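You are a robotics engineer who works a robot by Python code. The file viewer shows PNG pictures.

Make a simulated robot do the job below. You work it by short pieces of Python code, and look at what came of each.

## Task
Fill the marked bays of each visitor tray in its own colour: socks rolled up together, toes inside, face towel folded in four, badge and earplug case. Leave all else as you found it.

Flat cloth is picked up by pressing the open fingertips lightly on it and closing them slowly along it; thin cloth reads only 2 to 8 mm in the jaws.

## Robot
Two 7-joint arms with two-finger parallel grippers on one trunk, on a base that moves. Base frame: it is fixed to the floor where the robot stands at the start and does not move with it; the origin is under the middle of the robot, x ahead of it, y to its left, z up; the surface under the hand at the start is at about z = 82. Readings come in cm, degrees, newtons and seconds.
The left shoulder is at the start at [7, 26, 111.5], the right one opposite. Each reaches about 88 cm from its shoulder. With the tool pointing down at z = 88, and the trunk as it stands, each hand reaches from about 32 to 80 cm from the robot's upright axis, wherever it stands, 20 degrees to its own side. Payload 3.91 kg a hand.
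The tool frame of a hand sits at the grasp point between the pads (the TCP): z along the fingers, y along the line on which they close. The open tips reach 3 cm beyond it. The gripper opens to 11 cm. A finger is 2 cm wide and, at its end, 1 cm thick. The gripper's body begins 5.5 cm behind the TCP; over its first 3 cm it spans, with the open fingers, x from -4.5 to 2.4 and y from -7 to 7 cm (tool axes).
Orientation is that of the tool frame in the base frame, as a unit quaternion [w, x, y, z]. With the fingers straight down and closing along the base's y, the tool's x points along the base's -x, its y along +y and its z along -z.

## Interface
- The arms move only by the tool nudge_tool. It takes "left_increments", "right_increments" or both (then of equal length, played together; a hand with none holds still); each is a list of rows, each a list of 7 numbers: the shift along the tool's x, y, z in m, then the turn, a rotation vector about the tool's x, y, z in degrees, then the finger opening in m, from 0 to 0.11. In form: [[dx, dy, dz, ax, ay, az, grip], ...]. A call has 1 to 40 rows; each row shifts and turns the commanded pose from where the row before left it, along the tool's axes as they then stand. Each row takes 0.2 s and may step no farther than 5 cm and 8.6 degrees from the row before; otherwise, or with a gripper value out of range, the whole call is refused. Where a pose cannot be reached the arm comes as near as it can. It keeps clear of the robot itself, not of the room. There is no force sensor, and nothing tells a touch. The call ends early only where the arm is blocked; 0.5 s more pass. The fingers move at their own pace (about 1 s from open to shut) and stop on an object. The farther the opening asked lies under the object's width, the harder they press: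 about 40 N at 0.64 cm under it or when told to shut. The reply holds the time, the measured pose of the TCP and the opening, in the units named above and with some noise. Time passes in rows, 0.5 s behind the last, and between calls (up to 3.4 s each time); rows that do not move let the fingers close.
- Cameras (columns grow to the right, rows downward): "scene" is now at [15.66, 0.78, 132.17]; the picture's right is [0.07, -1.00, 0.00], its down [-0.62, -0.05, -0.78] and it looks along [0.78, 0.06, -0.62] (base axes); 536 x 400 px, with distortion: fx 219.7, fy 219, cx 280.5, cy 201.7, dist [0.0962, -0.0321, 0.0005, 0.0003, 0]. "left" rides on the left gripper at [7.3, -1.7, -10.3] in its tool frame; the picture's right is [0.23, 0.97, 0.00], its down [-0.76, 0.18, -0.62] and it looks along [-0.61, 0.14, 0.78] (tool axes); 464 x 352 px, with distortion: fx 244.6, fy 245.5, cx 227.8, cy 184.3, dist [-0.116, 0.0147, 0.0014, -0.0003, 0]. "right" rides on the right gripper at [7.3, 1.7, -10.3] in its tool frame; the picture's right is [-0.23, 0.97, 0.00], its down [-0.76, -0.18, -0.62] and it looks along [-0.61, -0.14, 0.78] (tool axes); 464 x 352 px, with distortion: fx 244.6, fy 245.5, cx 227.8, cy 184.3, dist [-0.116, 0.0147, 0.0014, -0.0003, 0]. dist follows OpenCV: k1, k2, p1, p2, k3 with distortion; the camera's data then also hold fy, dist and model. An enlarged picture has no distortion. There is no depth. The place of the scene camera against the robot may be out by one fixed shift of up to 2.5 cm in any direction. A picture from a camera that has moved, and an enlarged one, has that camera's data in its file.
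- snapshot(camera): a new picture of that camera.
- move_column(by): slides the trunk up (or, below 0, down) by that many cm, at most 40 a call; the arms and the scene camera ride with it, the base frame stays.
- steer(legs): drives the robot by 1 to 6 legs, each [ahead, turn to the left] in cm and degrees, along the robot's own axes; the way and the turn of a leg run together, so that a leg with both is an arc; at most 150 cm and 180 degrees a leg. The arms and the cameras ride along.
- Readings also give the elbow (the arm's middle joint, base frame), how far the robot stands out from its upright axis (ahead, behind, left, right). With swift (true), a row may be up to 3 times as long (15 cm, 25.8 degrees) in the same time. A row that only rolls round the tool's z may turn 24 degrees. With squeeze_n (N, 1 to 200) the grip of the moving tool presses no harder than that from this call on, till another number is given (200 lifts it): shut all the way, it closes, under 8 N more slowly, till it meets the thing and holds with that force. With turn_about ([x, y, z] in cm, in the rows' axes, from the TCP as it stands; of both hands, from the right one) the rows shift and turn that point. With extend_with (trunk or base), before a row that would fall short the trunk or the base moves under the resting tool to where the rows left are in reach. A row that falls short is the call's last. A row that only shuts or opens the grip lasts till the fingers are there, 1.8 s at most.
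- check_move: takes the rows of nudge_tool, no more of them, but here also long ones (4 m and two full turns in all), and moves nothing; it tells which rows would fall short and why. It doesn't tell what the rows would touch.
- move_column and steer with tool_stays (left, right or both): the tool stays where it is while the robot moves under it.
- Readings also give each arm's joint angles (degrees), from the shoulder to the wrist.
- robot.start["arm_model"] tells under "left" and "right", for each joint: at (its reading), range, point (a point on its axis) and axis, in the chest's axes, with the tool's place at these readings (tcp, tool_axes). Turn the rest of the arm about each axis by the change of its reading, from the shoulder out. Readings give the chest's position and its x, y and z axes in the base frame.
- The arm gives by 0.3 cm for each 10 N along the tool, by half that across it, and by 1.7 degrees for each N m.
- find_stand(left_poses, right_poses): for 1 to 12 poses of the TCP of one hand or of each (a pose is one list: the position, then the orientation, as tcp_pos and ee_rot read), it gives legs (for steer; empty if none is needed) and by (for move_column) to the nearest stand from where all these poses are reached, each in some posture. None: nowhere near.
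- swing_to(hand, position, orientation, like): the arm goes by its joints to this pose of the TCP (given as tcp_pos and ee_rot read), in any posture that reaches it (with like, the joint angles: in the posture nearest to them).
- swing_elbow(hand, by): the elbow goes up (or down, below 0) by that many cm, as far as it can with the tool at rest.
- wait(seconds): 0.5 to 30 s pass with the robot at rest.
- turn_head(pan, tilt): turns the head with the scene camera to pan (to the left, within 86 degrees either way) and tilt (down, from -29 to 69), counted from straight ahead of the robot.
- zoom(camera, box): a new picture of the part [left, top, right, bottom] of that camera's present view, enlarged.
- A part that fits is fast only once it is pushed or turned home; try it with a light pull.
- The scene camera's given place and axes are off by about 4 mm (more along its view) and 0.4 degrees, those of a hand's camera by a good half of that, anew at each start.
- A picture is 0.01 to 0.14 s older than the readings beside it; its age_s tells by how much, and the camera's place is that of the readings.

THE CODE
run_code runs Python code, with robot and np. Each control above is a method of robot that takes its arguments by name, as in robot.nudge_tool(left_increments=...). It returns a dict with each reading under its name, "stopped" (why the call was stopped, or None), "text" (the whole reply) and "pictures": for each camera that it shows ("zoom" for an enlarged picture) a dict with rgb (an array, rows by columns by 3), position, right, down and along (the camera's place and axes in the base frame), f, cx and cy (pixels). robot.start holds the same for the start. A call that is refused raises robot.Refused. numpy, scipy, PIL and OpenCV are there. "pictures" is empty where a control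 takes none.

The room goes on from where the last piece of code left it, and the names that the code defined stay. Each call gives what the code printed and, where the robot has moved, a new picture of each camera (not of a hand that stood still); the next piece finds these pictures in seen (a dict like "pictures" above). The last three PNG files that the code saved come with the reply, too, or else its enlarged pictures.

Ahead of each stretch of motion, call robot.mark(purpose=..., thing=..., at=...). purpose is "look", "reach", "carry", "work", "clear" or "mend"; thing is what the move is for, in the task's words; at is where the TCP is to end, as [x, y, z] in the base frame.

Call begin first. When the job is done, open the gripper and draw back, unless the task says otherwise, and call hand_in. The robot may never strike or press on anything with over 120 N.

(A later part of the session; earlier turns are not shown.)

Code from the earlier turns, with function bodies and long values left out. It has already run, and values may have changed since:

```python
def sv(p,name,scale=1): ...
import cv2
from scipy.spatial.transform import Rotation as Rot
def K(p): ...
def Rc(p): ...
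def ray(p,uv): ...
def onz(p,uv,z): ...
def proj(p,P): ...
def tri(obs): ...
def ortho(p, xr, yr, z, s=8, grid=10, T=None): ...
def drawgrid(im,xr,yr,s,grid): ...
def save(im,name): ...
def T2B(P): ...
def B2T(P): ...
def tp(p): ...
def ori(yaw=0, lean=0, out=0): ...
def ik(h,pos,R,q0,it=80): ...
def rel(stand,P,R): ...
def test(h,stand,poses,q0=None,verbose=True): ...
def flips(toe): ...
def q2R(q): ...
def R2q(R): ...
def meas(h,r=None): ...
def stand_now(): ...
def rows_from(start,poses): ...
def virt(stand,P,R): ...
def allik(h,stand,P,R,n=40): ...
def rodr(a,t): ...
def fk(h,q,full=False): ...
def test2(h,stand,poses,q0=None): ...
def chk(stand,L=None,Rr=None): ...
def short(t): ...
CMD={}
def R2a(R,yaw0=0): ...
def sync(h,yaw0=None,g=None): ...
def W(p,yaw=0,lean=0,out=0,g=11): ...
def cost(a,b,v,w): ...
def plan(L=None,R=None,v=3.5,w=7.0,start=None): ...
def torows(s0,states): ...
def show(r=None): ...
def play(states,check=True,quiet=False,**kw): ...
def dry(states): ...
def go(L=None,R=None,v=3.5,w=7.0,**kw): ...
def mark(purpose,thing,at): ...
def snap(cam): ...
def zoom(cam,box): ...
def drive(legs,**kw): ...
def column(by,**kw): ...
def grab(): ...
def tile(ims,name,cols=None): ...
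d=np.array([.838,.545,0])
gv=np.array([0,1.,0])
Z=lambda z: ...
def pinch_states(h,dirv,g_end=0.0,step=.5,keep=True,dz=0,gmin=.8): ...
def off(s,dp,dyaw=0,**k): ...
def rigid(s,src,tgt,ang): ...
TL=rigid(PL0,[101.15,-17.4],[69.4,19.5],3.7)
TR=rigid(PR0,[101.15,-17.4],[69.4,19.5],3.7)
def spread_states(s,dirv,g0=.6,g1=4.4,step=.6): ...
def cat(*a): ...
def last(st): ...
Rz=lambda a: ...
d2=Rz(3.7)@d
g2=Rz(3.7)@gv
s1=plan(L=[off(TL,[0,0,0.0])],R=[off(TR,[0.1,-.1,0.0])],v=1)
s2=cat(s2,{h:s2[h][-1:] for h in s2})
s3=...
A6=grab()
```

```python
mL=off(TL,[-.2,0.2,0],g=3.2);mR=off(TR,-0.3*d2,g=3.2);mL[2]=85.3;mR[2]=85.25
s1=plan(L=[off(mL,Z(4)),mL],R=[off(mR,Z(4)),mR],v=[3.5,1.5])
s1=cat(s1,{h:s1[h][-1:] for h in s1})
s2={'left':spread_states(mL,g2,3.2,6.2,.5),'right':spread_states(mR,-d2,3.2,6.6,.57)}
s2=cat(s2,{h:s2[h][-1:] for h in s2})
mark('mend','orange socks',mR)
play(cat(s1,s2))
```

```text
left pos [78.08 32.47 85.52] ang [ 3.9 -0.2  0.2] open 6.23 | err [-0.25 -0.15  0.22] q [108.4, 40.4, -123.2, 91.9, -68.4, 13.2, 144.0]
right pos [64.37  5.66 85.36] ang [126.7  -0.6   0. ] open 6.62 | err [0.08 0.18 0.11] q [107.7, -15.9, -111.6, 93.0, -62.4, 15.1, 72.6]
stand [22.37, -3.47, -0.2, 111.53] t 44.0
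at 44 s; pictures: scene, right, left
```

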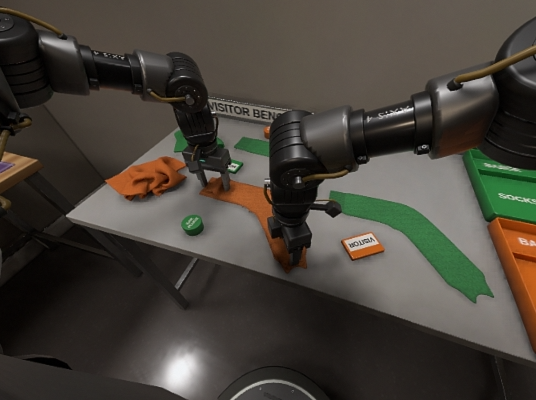

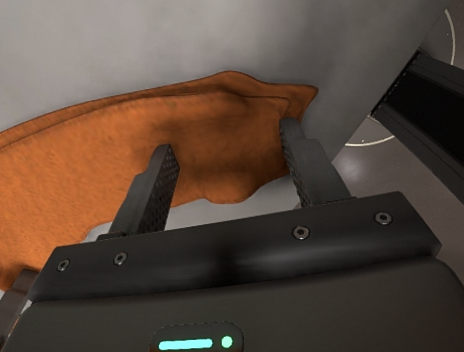

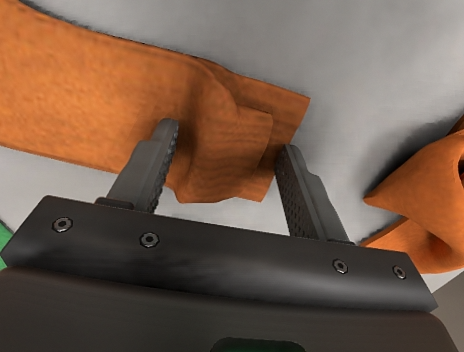

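```python
def WF(F,yaw,lean=0,out=0,g=0):
    return W(np.array(F,float)-3*ori(yaw,lean,out)[:,2],yaw,lean,out,g)
def tipF(s): return s[:3]+3*ori(*s[3:6])[:,2]
L=[off(CMD['left'],Z(4)),W([72,24,95],-20,g=5),W([63.5,6,92],-53.3,4,g=5)]
R=[off(CMD['right'],Z(4)),W([73,-8,96],127,0,12,g=8),W([80,-13,97],127,0,28,g=11)]
st=plan(L,R,v=[2,3.5,3.5]);dry(st)
mark('reach','orange socks, toes',[63.5,6,92])
play(st)
A7=grab()
```

```text
15 rows every row is in reach
left pos [63.17  5.8  92.08] ang [-53.2   3.8  -0. ] open 5.04 | err [-0.33 -0.2   0.08] q [118.6, 10.7, -111.4, 125.5, -64.8, 12.2, 149.3]
right pos [ 79.98 -12.88  96.95] ang [127.1  -0.1  28.1] open 10.84 | err [-0.02  0.12 -0.05] q [112.0, 13.0, -118.0, 71.9, -59.5, 52.8, 30.1]
stand [22.41, -3.5, -0.2, 111.51] t 47.4
at 47 s; pictures: scene, right, left
```

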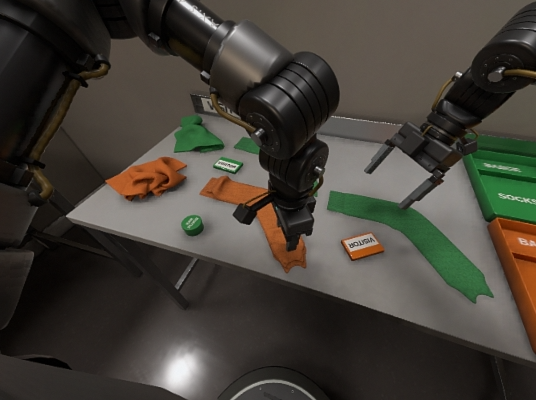

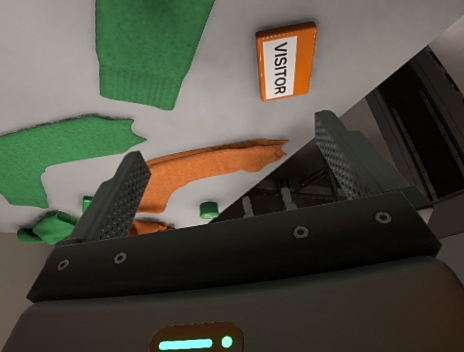

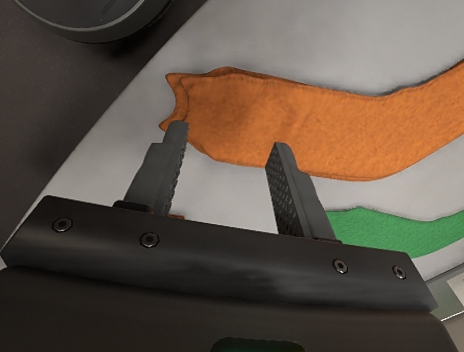

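```python
DIM={'scene':(536,400),'left':(464,352),'right':(464,352)}
def zoomat(cam,P,rad,base=None):
    p=base or snap(cam)
    P=np.array(P,float);dist=np.linalg.norm(P-p['position'])
    v=(P-p['position'])/dist;a=np.cross(v,[0,0.01,1]);a/=np.linalg.norm(a);b=np.cross(v,a)
    pts=[P+rad*(np.cos(t)*a+np.sin(t)*b) for t in np.linspace(0,6.28,16)]
    uv=proj(p,pts);Wd,H=DIM[cam]
    lo=np.nanmin(uv,0);hi=np.nanmax(uv,0)
    box=[max(0,lo[0]),max(0,lo[1]),min(Wd,hi[0]),min(H,hi[1])]
    return zoom(cam,box)
def upright(p,P,rad,size=(640,480),up=(0,0,1)):
    P=np.array(P,float);o=np.array(p['position']);dist=np.linalg.norm(P-o);v=(P-o)/dist
    rt=np.cross(v,up);rt/=np.linalg.norm(rt);dn=np.cross(v,rt)
    f=size[0]/2/rad*dist
    q=dict(position=o,right=rt,down=dn,along=v,f=f,cx=size[0]/2,cy=size[1]/2)
    uu,vv=np.meshgrid(np.arange(size[0]),np.arange(size[1]))
    D=((uu.ravel()-q['cx'])/f)[:,None]*rt+((vv.ravel()-q['cy'])/f)[:,None]*dn+v
    uv=np.nan_to_num(proj(p,o+D*10),nan=-10).astype(np.float32)
    im=cv2.remap(np.asarray(p['rgb']).astype(np.uint8),uv[:,0].reshape(size[1],size[0]),uv[:,1].reshape(size[1],size[0]),cv2.INTER_CUBIC)
    q['rgb']=im;return q
def bright(im,g=.75): return (255*(im/255.)**g).astype(np.uint8)
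def view(cam,P,rad,size=(640,480),up=(0,0,1)):
    q=upright(zoomat(cam,P,rad),P,rad,size,up);q['rgb']=bright(q['rgb']);return q
def dots(q,pts,col=(0,255,255)):
    im=q['rgb'].copy()
    for u,v in proj(q,pts):
        if np.isfinite(u): cv2.circle(im,(int(round(u)),int(round(v))),2,col,-1)
    return im
vr=view('right',[64,6,83],10);vs=view('scene',[64,6,83],10)
tile([vr['rgb'],vs['rgb'],ortho(A7['left'],(54,78),(-6,26),82.5,s=20,grid=5),ortho(vs,(54,78),(-6,26),82.5,s=20,grid=5)],'a.png',2)
```

```text
at 47 s; pictures: a.png
```

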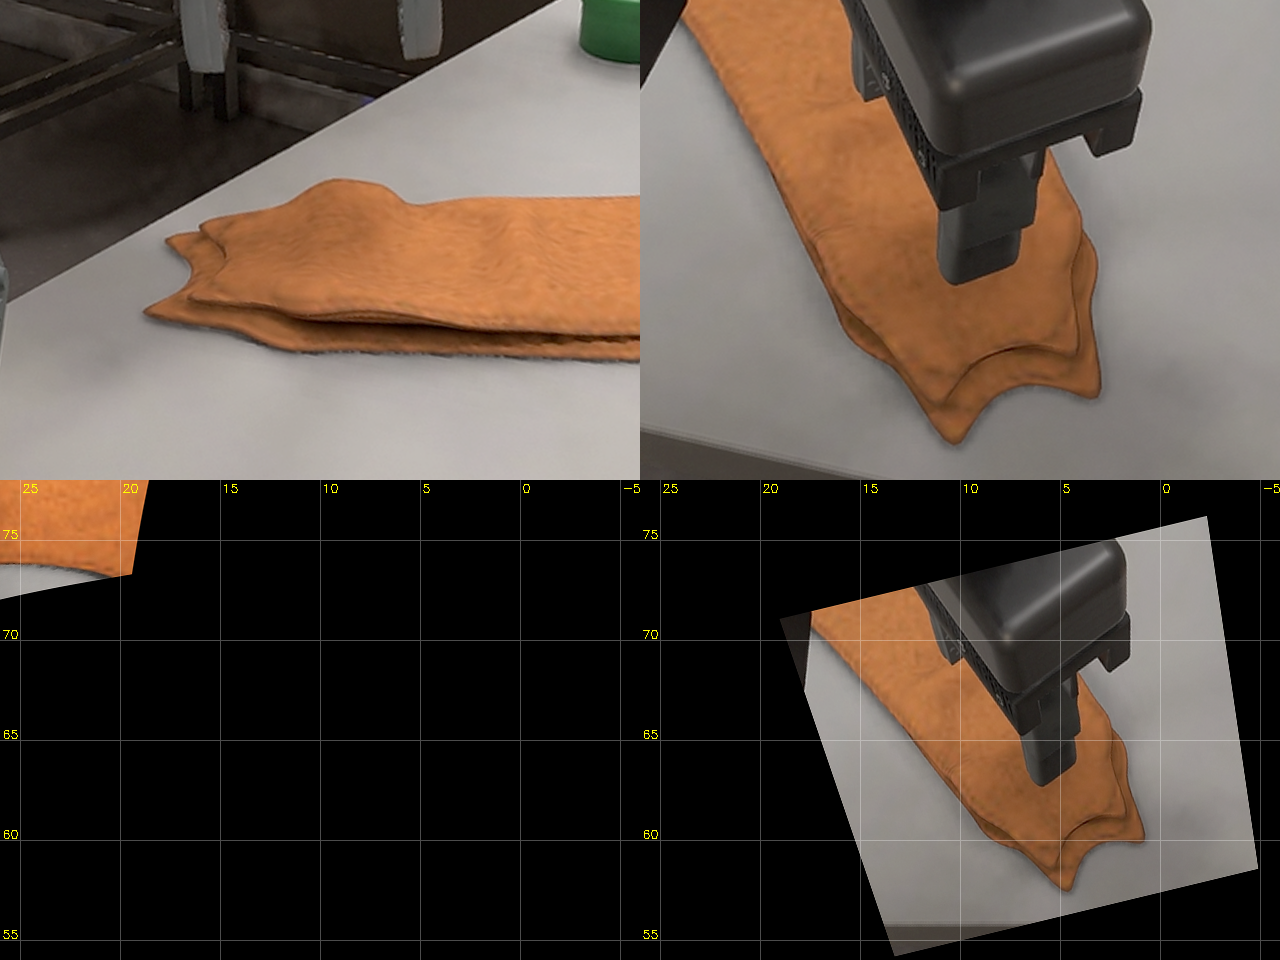

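```python
def grab(): return {k:snap(k) for k in ('scene','left','right')}
A7=grab()
tile([ortho(A7['left'],(54,84),(-4,26),82.5,s=20,grid=5),ortho(vr,(54,84),(-4,26),82.3,s=20,grid=5)],'a.png',2)
print(tri([(vr,(144,312)),(vs,(1098-640,396))]),tri([(vr,(166,240)),(vs,(955-640,443))]),tri([(vr,(188,299)),(vs,(1078-640,353))]))
```

```text
(array([60.67468644,  1.03379456, 81.44953862]), [0.29, 0.29]) (array([58.09636708,  4.88940625, 81.43865723]), [0.24, 0.24]) (array([61.75228329,  1.89091937, 81.88918328]), [0.28, 0.28])
at 47 s; pictures: a.png
```

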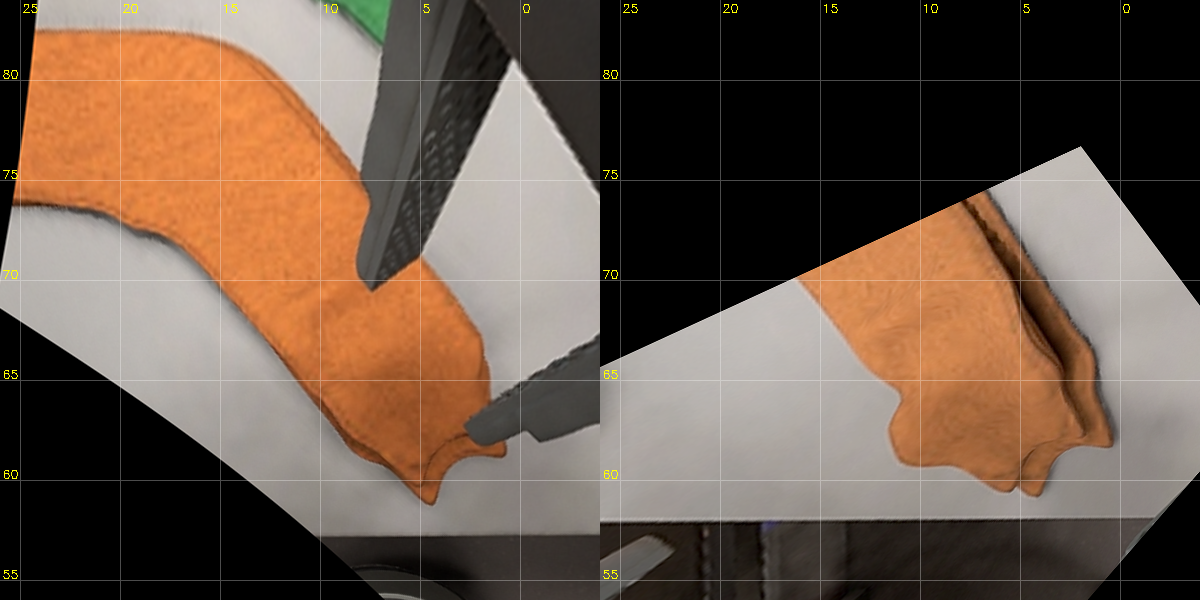

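```python
O=np.array([60.05,2.55,0]);d2=np.array([.8,.6,0]);YF=-53.1
S=lambda s,z,o=0:O+d2*s+Z(z)+np.array([-d2[1],d2[0],0])*o
g0=5.9
a=WF(S(2.65,82.25,.15),YF,4,0,g0)
s1=plan(L=[off(a,Z(2.5)),a],v=[2.5,1.2]);s1=cat(s1,{'left':s1['left'][-1:]})
mark('reach','orange socks, toes',a)
play(s1)
s2={'left':pinch_states('left',d2,dz=-.05,gmin=1.2)}
play(s2)
def look(P,rad=8,name='a.png',cams=('right','scene','left')):
    vs=[view(c,P,rad) for c in cams]
    tile([v['rgb'] for v in vs],name,2);return dict(zip(cams,vs))
V=look(S(5,83))
```

```text
left pos [61.93  4.14 85.55] ang [-53.    4.1   0.1] open 5.83 | err [0.02 0.   0.31] q [109.9, 5.4, -114.4, 124.9, -64.3, 2.5, 153.2]
right pos [ 79.99 -12.86  96.98] ang [127.1  -0.3  27.9] open 10.84 | err [-0.01  0.14 -0.02] q [112.1, 13.0, -117.9, 72.0, -59.5, 52.7, 30.2]
stand [22.41, -3.5, -0.2, 111.51] t 49.3
left pos [63.66  5.54 85.37] ang [-53.    4.2   0. ] open 0.42 | err [-0.14 -0.01  0.18] q [109.7, 8.1, -115.4, 122.7, -64.5, 2.8, 148.3]
right pos [ 79.96 -12.85  97.  ] ang [127.1  -0.3  27.9] open 10.84 | err [-0.04  0.15  0.  ] q [112.1, 13.0, -117.9, 72.0, -59.5, 52.7, 30.2]
stand [22.39, -3.48, -0.2, 111.51] t 53.4
at 53 s; pictures: scene, left, a.png
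```

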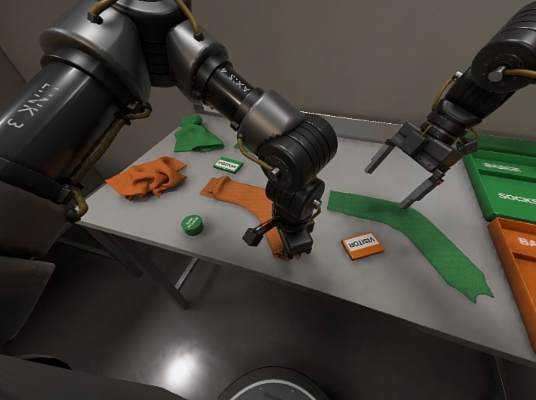

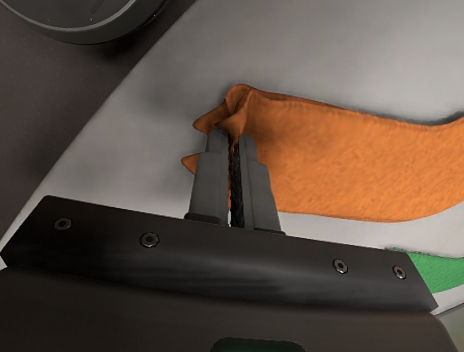

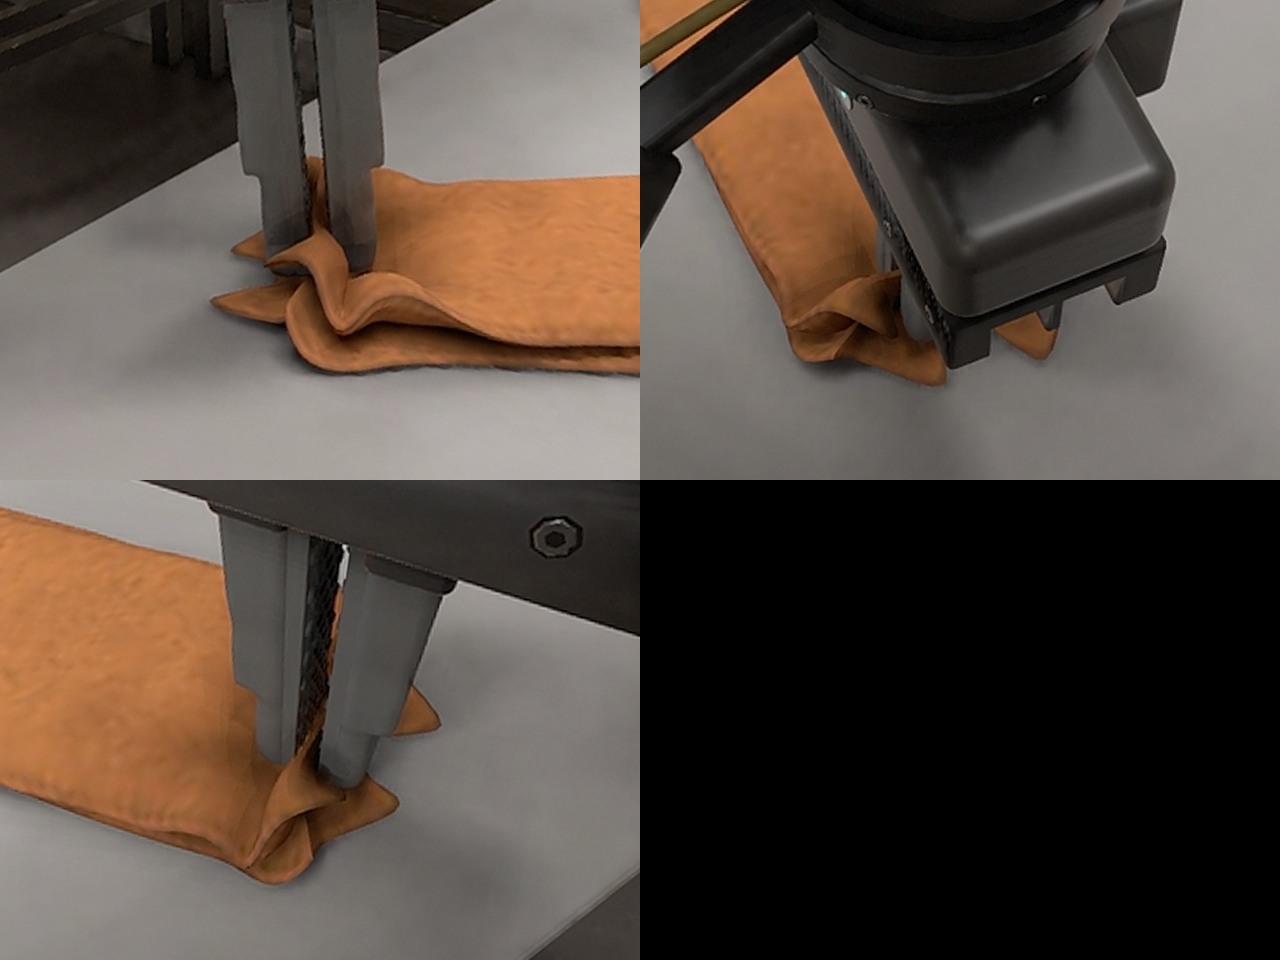

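```python
def arc_states(F0,F1,h,yaw0,yaw1,l0,l1,g=0,n=10,out=0):
    F0=np.array(F0,float);F1=np.array(F1,float);o=[]
    w=np.ones(n);w[0]=w[-1]=.5;ts=np.cumsum(w)/w.sum()
    for t in ts:
        a=np.pi*t
        F=F0+(F1-F0)*((1-np.cos(a))/2*.6+.4*t);F[2]=F0[2]+(F1[2]-F0[2])*t+h*np.sin(a)
        o.append(WF(F,yaw0+(yaw1-yaw0)*t,l0+(l1-l0)*t,out,g))
    return np.array(o)
F0=tipF(CMD['left']);print((F0-O)@d2)
st={'left':arc_states(F0,S(12.0,84.3,.15),2.8,YF,YF,4,-45,n=11)}
dry(st)
mark('work','orange socks, rolling',st['left'][-1])
play(st)
V=look(S(10,84))
```

```text
4.999999999999997
11 rows every row is in reach
left pos [71.07 11.16 86.46] ang [-53.2 -44.9   0.3] open 0.37 | err [-0.19  0.02  0.04] q [100.2, 24.3, -119.9, 84.0, -55.9, 56.2, 102.7]
right pos [ 80.01 -12.84  96.97] ang [127.2  -0.2  28. ] open 10.84 | err [ 0.01  0.16 -0.03] q [112.0, 13.0, -117.9, 72.0, -59.5, 52.7, 30.2]
stand [22.34, -3.45, -0.2, 111.51] t 56.0
at 56 s; pictures: scene, left, a.png
```

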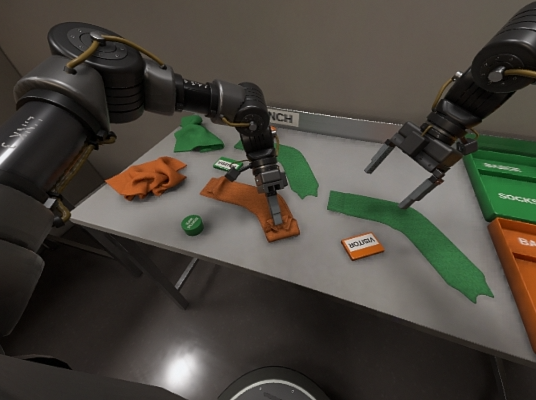

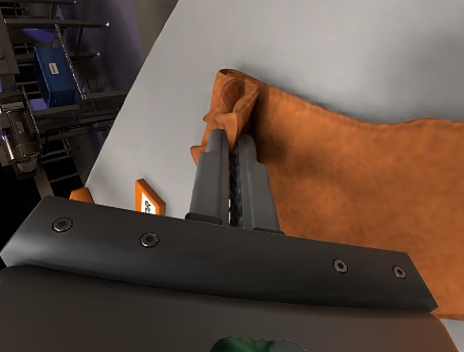

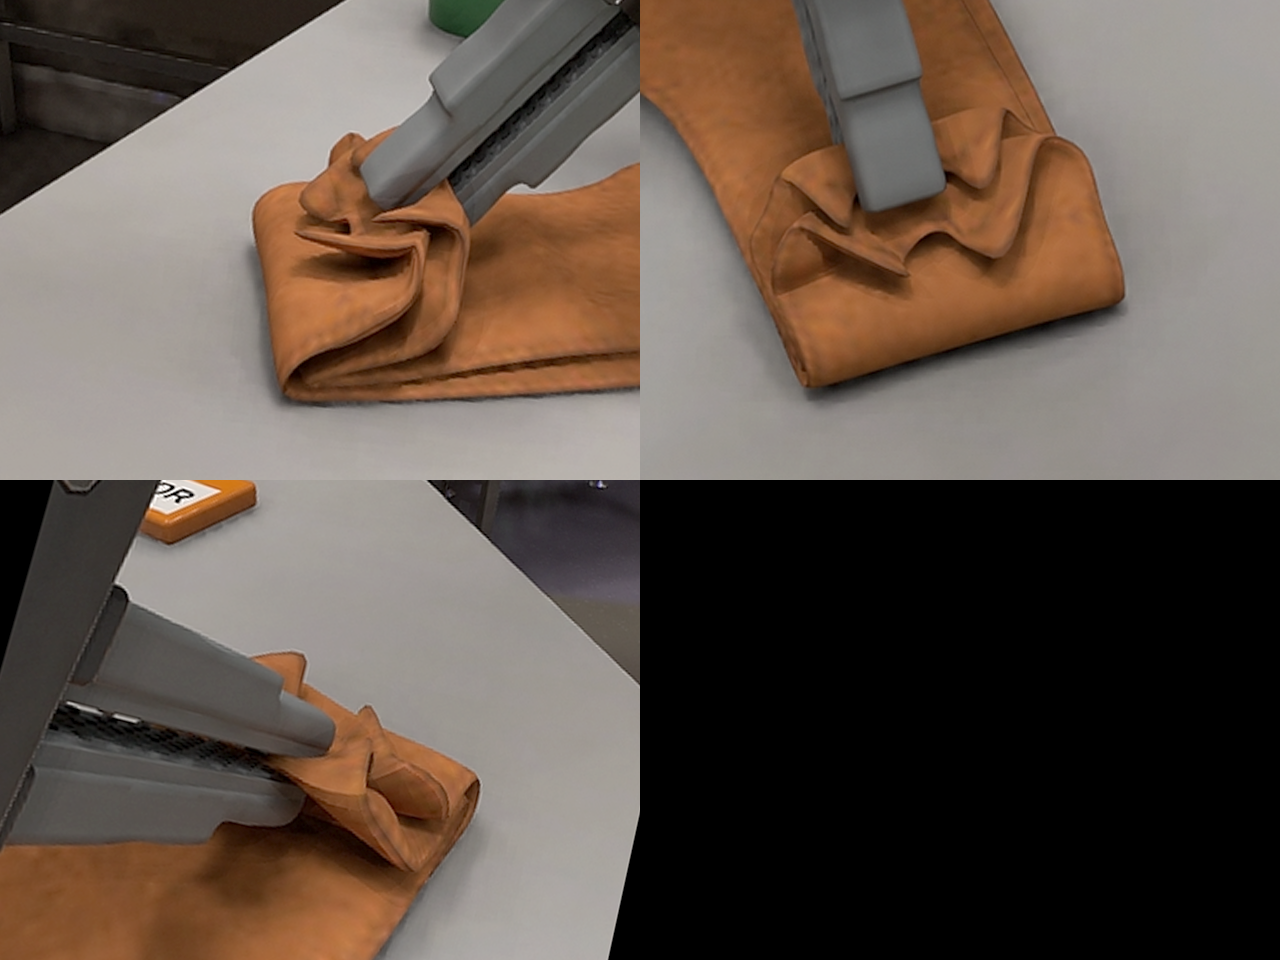

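```python
def release_states(s,g1=2.4,fwd=None,up=1.0,dist=4.0):
    R=ori(*s[3:6]);y=R[:,1]
    if y[2]<0: y=-y
    a=s.copy();a[6]=g1;a[:3]+=y*(g1-.5)/2
    return a
a=release_states(CMD['left'],2.2)
b=off(a,d2*3.5+Z(1.2));c=WF(S(13,90),YF,0,0,4.5)
s1={'left':np.array([off(CMD['left'],(a[:3]-CMD['left'][:3])*.5,g=1.4),a,a])}
s2=plan(L=[b,c],v=[1.5,3],start=last(s1))
mark('clear','orange socks, rolling',c)
play(cat(s1,s2))
V=look(S(11,83.5))
```

```text
left pos [70.19 10.29 93.24] ang [-52.8   0.2   0. ] open 4.49 | err [-0.26 -0.06  0.24] q [119.0, 18.3, -116.8, 112.7, -64.0, 18.8, 129.7]
right pos [ 79.99 -12.84  96.98] ang [127.2  -0.2  28. ] open 10.84 | err [-0.01  0.16 -0.02] q [112.1, 13.0, -117.9, 72.0, -59.5, 52.7, 30.2]
stand [22.32, -3.46, -0.2, 111.47] t 60.5
at 61 s; pictures: scene, left, a.png
```

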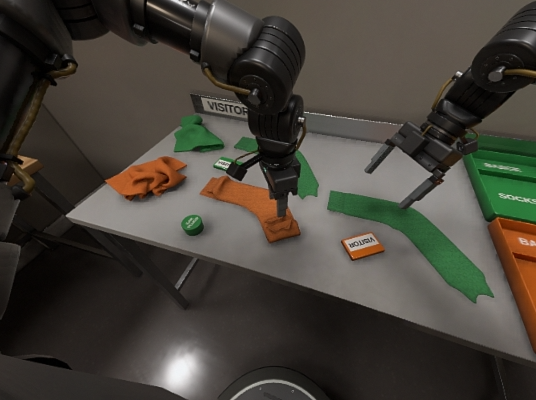

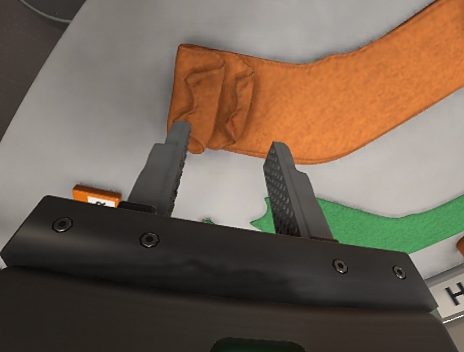

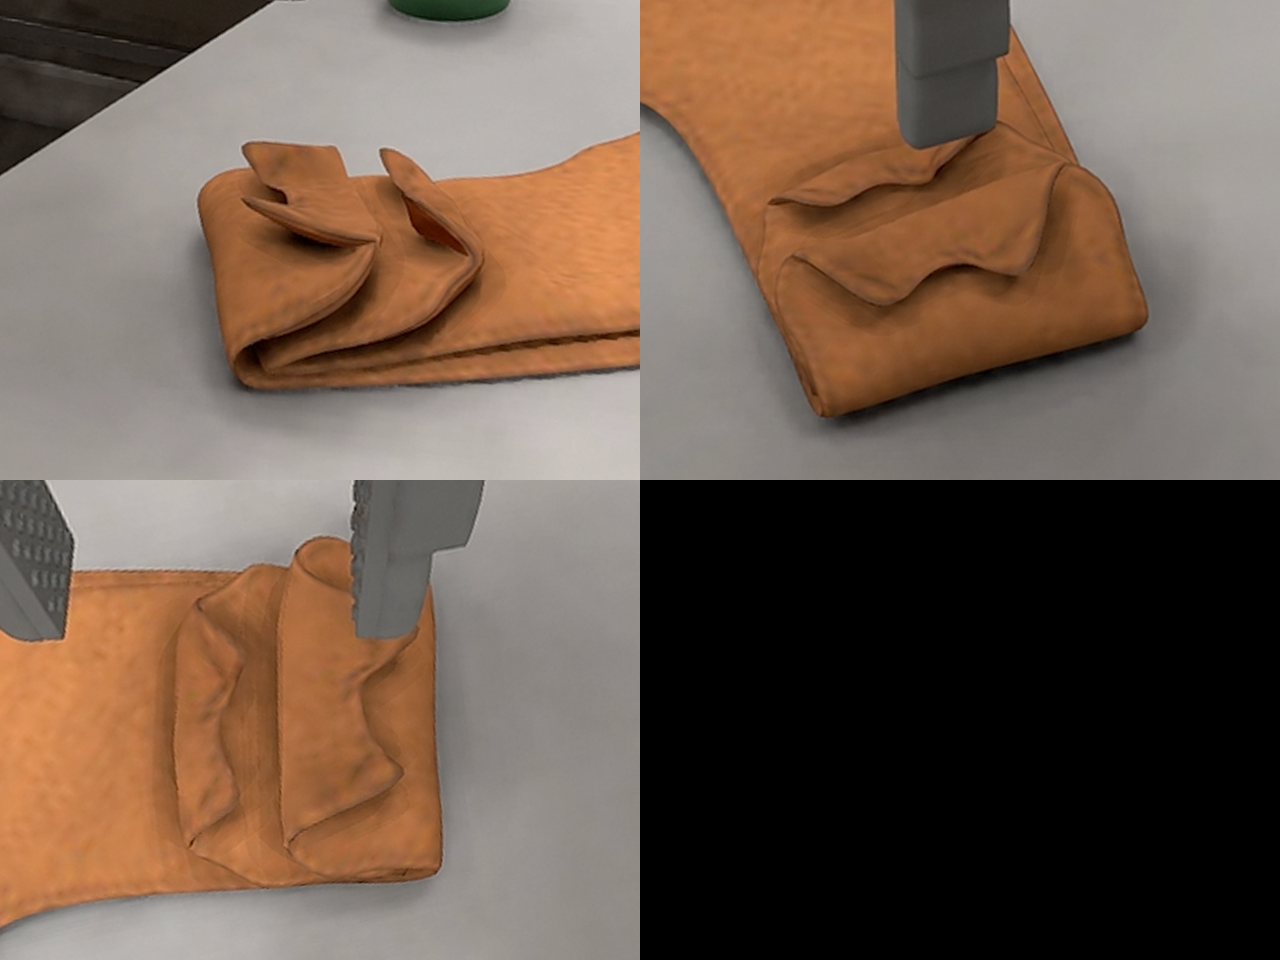

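```python
def planeview(p,org,ex,ey,xr,yr,s=40,grid=1):
    # image x -> ex, image up -> ey
    Wd=int((xr[1]-xr[0])*s);H=int((yr[1]-yr[0])*s)
    X,Y=np.meshgrid(xr[0]+(np.arange(Wd)+.5)/s,yr[1]-(np.arange(H)+.5)/s)
    P=np.array(org,float)+X.ravel()[:,None]*np.array(ex)+Y.ravel()[:,None]*np.array(ey)
    uv=np.nan_to_num(proj(p,P),nan=-10).astype(np.float32)
    im=cv2.remap(np.asarray(p['rgb']).astype(np.uint8),uv[:,0].reshape(H,Wd),uv[:,1].reshape(H,Wd),cv2.INTER_CUBIC)
    ov=im.copy()
    for x in np.arange(np.ceil(xr[0]/grid)*grid,xr[1],grid):
        c=int((x-xr[0])*s);cv2.line(ov,(c,0),(c,H),(255,255,255),1)
    for y in np.arange(np.ceil(yr[0]/grid)*grid,yr[1],grid):
        r_=int((yr[1]-y)*s);cv2.line(ov,(0,r_),(Wd,r_),(255,255,255),1)
    im=cv2.addWeighted(ov,.22,im,.78,0)
    for x in np.arange(np.ceil(xr[0]/grid)*grid,xr[1],grid):
        cv2.putText(im,'%d'%x,(int((x-xr[0])*s)+2,12),0,.4,(255,255,0),1)
    for y in np.arange(np.ceil(yr[0]/grid)*grid,yr[1],grid):
        cv2.putText(im,'%d'%y,(2,int((yr[1]-y)*s)-2),0,.4,(255,255,0),1)
    return im
n2=np.array([-.6,.8,0]);ez=np.array([0,0,1.])
def sideview(s0,rad=8,top=83.0,org=None,dd=None,cam='right',name='a.png',extra=('scene',)):
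    org=O if org is None else np.array(org,float);dd=d2 if dd is None else np.array(dd,float);nn=np.array([-dd[1],dd[0],0])
    P=org+dd*s0+Z(84)
    a=view(cam,P,rad*1.3,(832,624));b=view('left' if cam=='right' else 'right',P,rad*1.3,(832,624))
    sg=-1 if (a['position']-P)@nn<0 else 1
    sc=320/rad
    ims=[planeview(a,org+sg*4.25*nn+Z(82),dd,ez,(s0-rad,s0+rad),(-2,-2+rad*1.5),sc),planeview(b,org+Z(top),dd,nn,(s0-rad,s0+rad),(-rad*.75,rad*.75),sc)]
    ims+=[view(c,P,rad)['rgb'] for c in extra]
    tile(ims,name,2)
sideview(12)
```

```text
at 61 s; pictures: a.png
```

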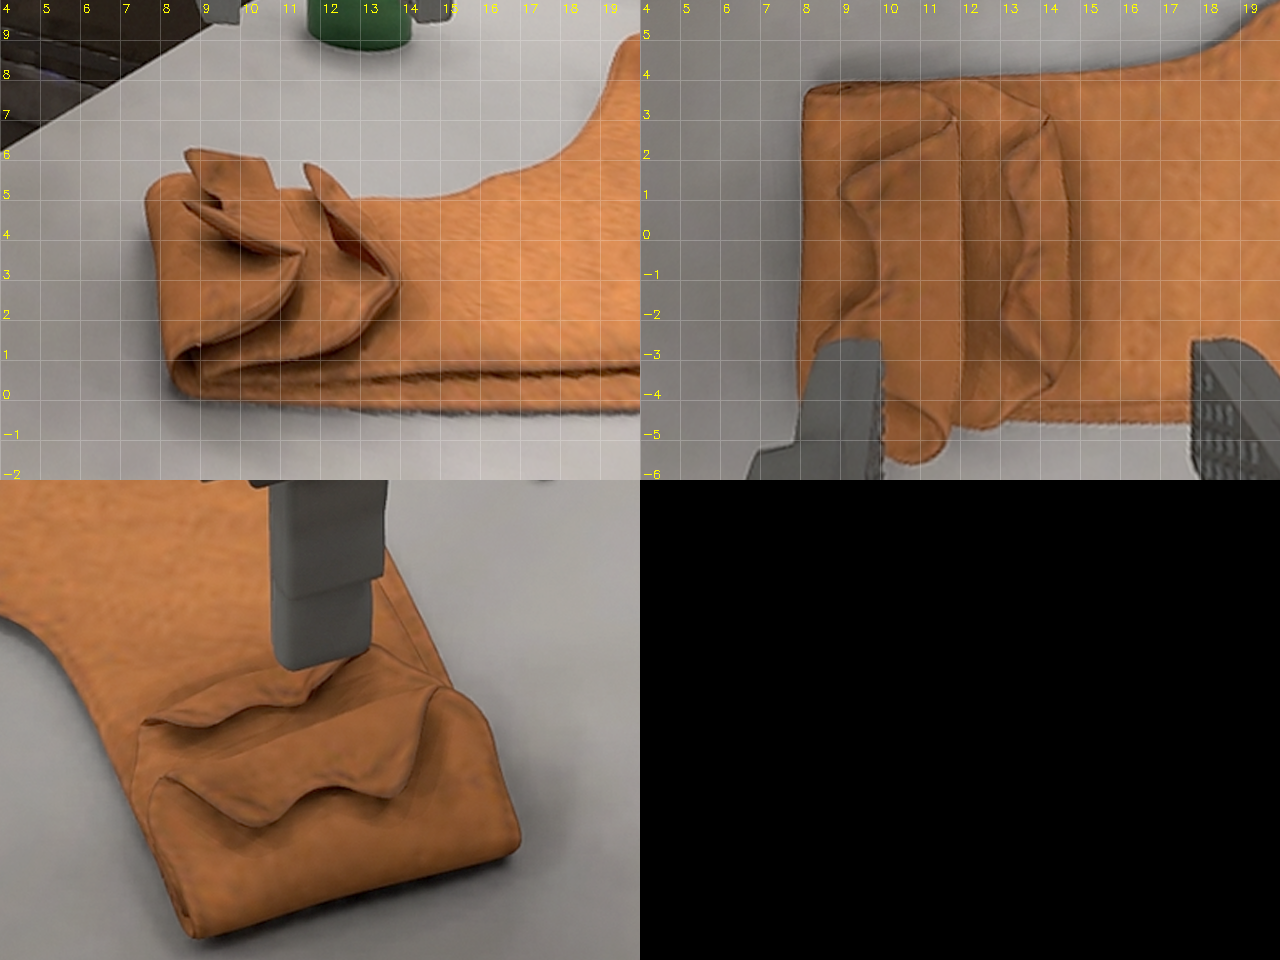

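```python
def WP(P,yaw,lean,g):
    # P = tip of the front pad (front = +y_tool for these yaws)
    y=ori(yaw,lean)[:,1]
    return WF(np.array(P,float)-y*g/2,yaw,lean,0,g)
print(ori(YF,20)[:,1])
o_=-.2
L=[WP(S(8.0,86.5,o_),YF,18,3.8),WP(S(8.4,83.9,o_),YF,20,3.8),WP(S(11.2,83.65,o_),YF,20,3.8),WP(S(11.3,82.8,o_),YF,10,3.8)]
s1=plan(L=L,v=[3,1.5,1.0,.6],w=6)
P=S(11.3,82.8,o_)
s2={'left':np.array([WP(P,YF,l,g) for g,l in [(3.8,10),(3.3,11),(2.9,11),(2.9,5),(2.55,-2),(2.55,-9),(2.2,-15)]])}
st=cat(s1,s2);dry(st)
mark('work','orange socks, rolling',st['left'][-1])
play(st)
sideview(12)
```

```text
[0.75145777 0.56421046 0.34202014]
19 rows every row is in reach
left pos [68.71  8.94 86.38] ang [-53.  -15.1   0.2] open 2.4 | err [-0.28 -0.05  0.4 ] q [108.0, 21.3, -118.0, 107.1, -56.3, 22.8, 123.7]
right pos [ 79.88 -12.77  96.99] ang [127.1  -0.3  27.9] open 10.84 | err [-0.12  0.23 -0.01] q [112.1, 13.0, -117.9, 72.0, -59.5, 52.7, 30.2]
stand [22.16, -3.5, -0.2, 111.5] t 65.1
at 65 s; pictures: scene, left, a.png
```

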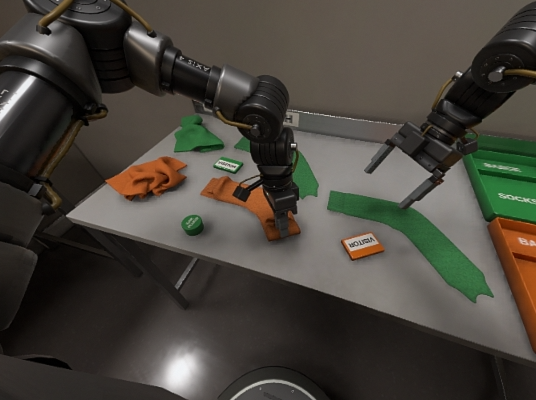

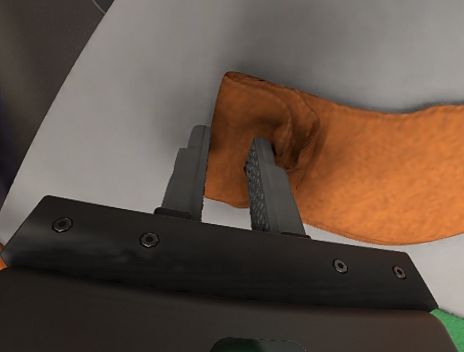

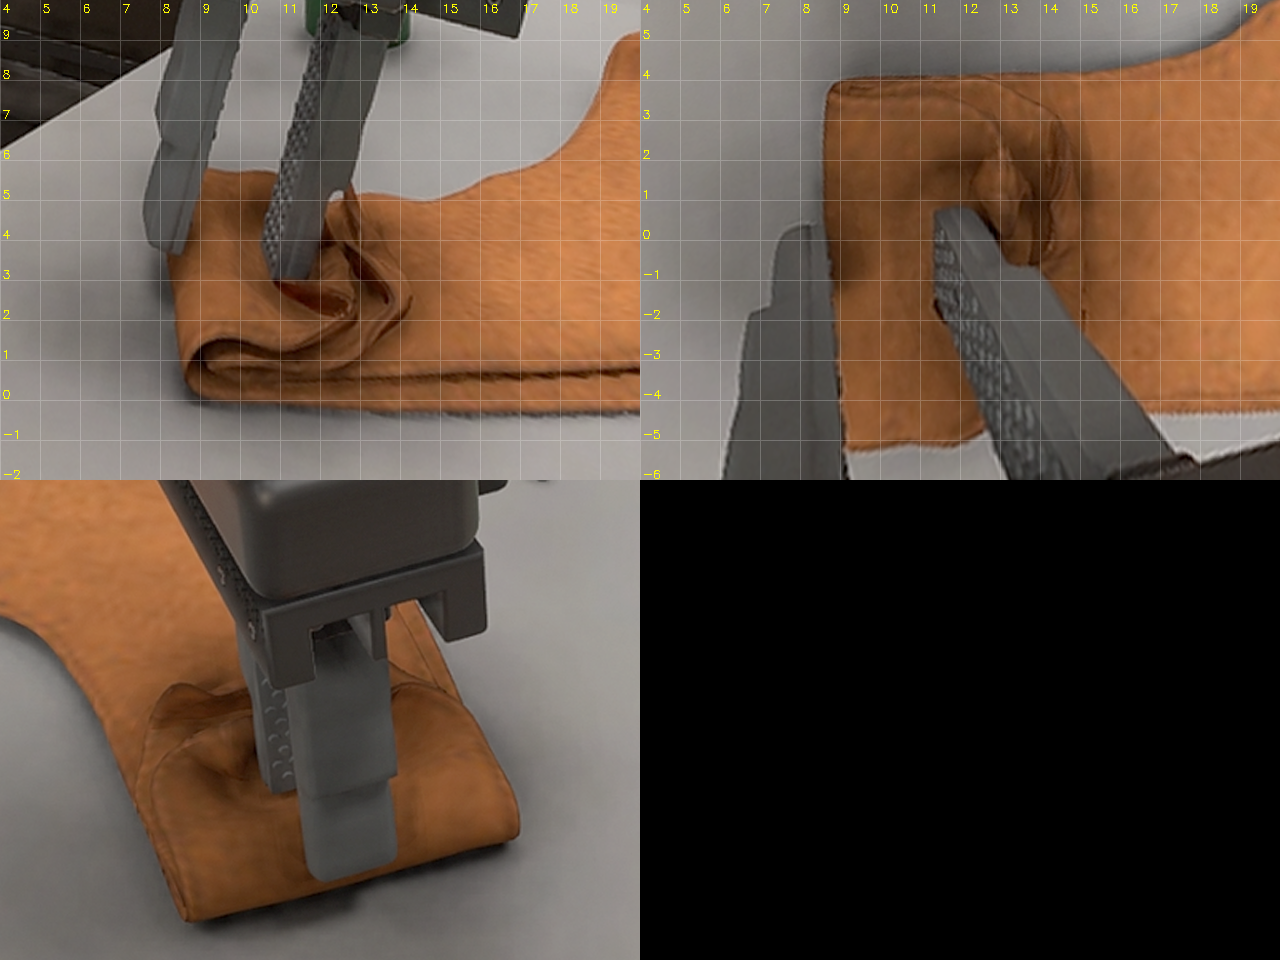

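```python
P=S(11.4,82.85,o_)
seq=[(3.0,-12),(3.6,-5),(3.6,2),(3.6,9),(3.6,14),(3.6,14),(3.1,16),(2.6,18),(2.2,20),(1.85,20),(1.85,13),(1.85,6)]
st={'left':np.array([WP(P,YF,l,g) for g,l in seq])}
mark('mend','orange socks, rolling',st['left'][-1])
play(st)
sideview(12)
```

```text
left pos [68.25  8.58 86.05] ang [-53.    5.8   0.2] open 1.67 | err [-0.05  0.09  0.31] q [111.7, 11.9, -119.6, 117.3, -63.0, 4.2, 138.9]
right pos [ 80.05 -12.59  96.96] ang [127.1  -0.3  27.9] open 10.84 | err [ 0.05  0.41 -0.04] q [112.1, 13.0, -117.9, 72.0, -59.5, 52.8, 30.2]
stand [22.32, -3.62, -0.2, 111.56] t 68.5
at 68 s; pictures: scene, left, a.png
```

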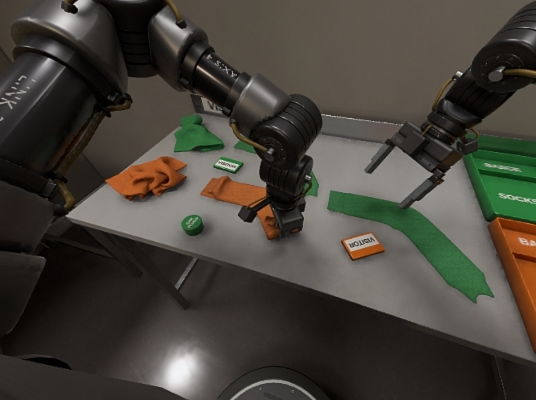

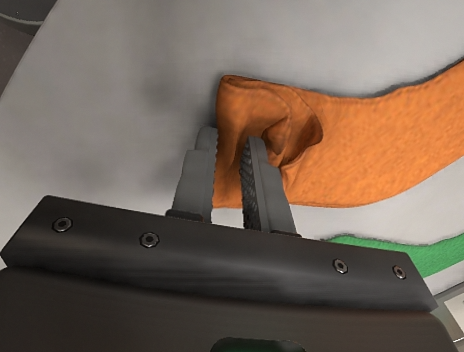

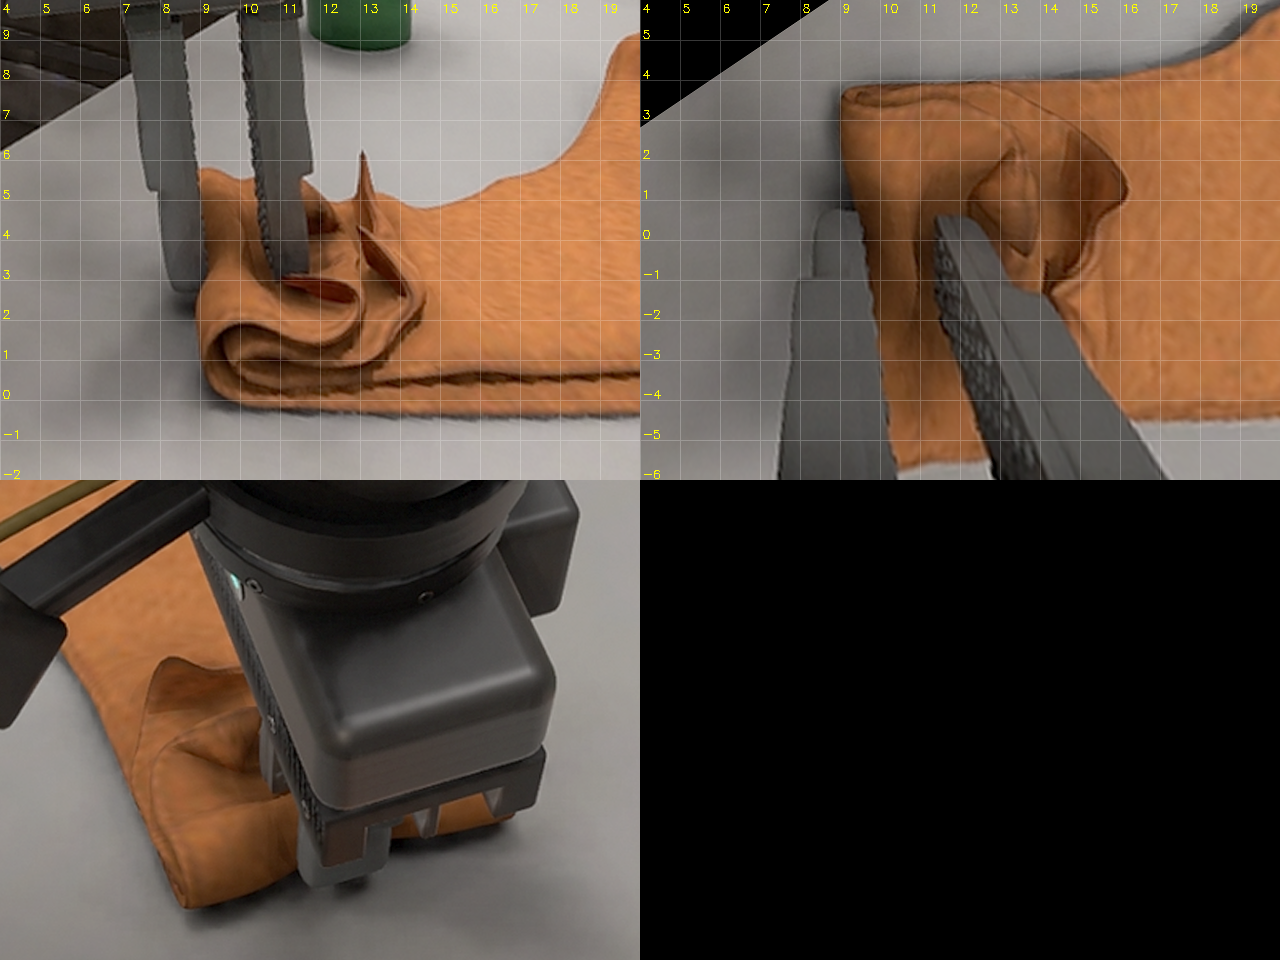

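```python
P=S(11.4,82.9,o_)
L=[WP(P,YF,10,1.45),WP(P,YF,12,1.1)];L+=[off(L[-1],[0,0,0],g=0)]*2
mark('work','orange socks, rolling',L[-1])
play({'left':np.array(L)})
sideview(12)
```

```text
left pos [68.19  8.57 85.93] ang [-52.9  11.7   0.2] open 0.4 | err [-0.17  0.04  0.21] q [112.8, 8.3, -121.0, 119.3, -65.0, 0.1, 143.8]
right pos [ 80.03 -12.59  96.96] ang [127.1  -0.3  27.9] open 10.84 | err [ 0.03  0.41 -0.04] q [112.1, 13.0, -117.9, 72.0, -59.5, 52.7, 30.2]
stand [22.31, -3.62, -0.2, 111.61] t 70.5
at 71 s; pictures: scene, left, a.png
```

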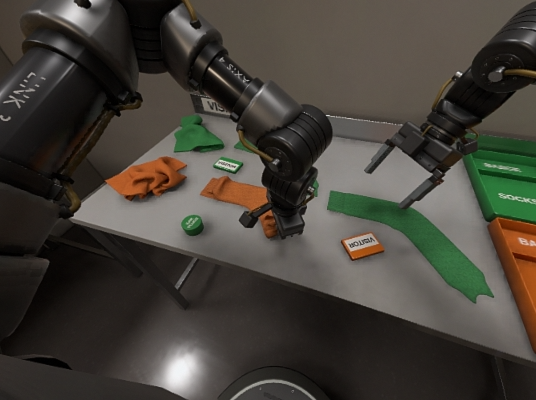

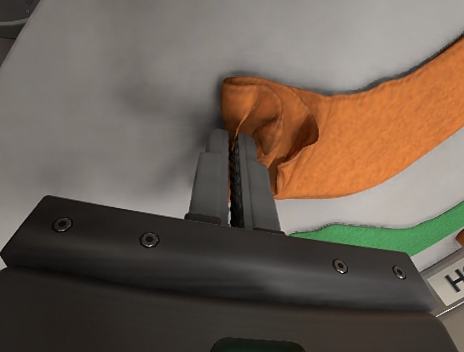

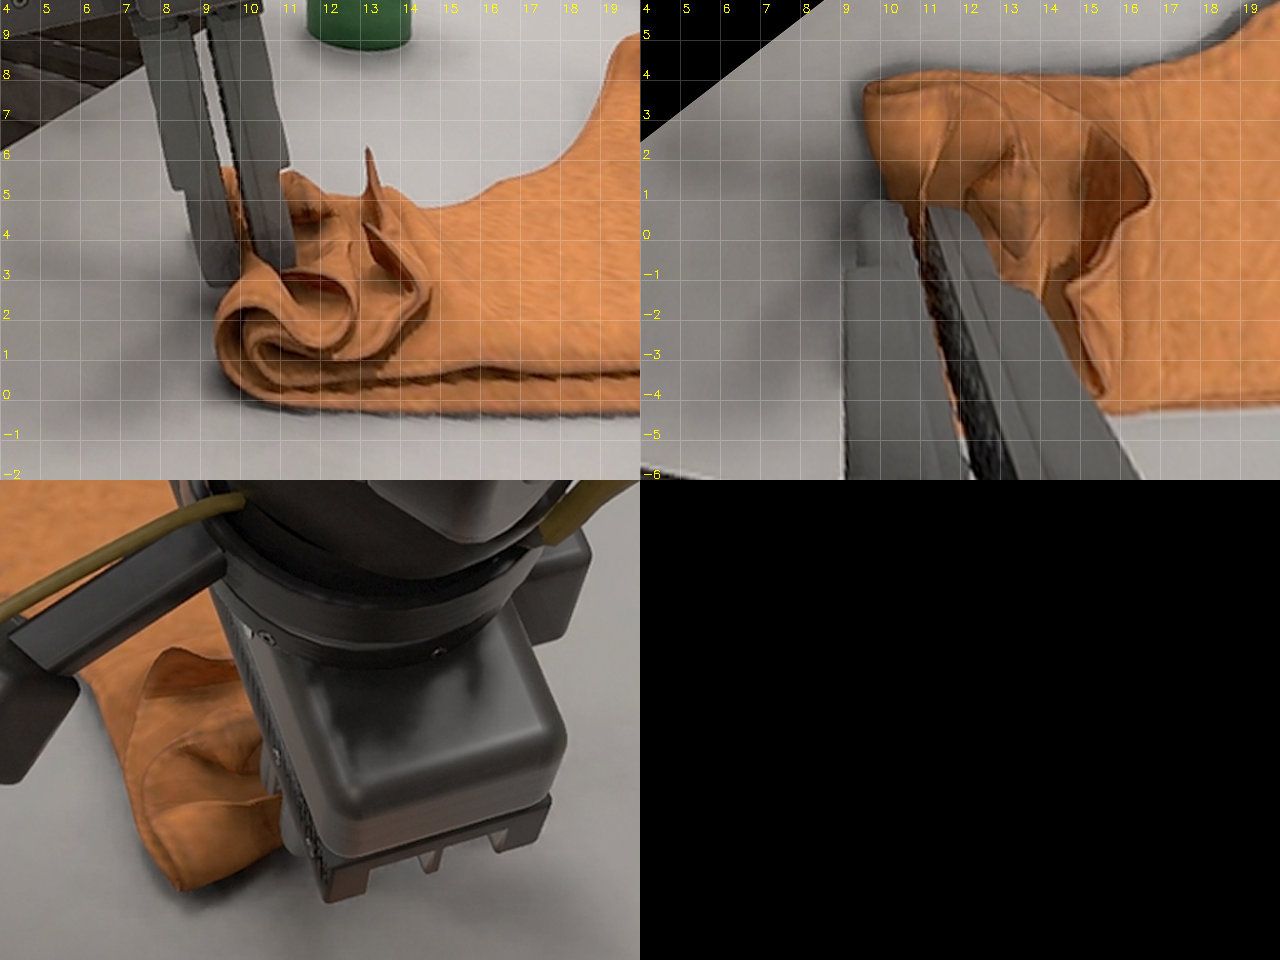

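```python
F0=tipF(CMD['left']);print((F0-O)@d2,F0)
A=arc_states(F0,S(18.8,84.8,-.2),2.7,YF,YF,12,-48,n=12)
mark('work','orange socks, rolling',A[-1])
play({'left':A[:7]})
sideview(15)
```

```text
10.86201889384578 [68.8597847   8.90698522 82.78564857]
left pos [73.6  12.82 89.54] ang [-53.2 -23.3   0.4] open 0.4 | err [-0.16  0.24  0.22] q [110.2, 23.5, -121.6, 92.9, -57.9, 39.5, 109.0]
right pos [ 80.05 -12.56  96.95] ang [127.2  -0.2  28. ] open 10.84 | err [ 0.05  0.44 -0.05] q [112.0, 13.0, -117.9, 72.0, -59.4, 52.6, 30.2]
stand [22.29, -3.49, -0.2, 111.74] t 72.4
at 72 s; pictures: scene, left, a.png
```

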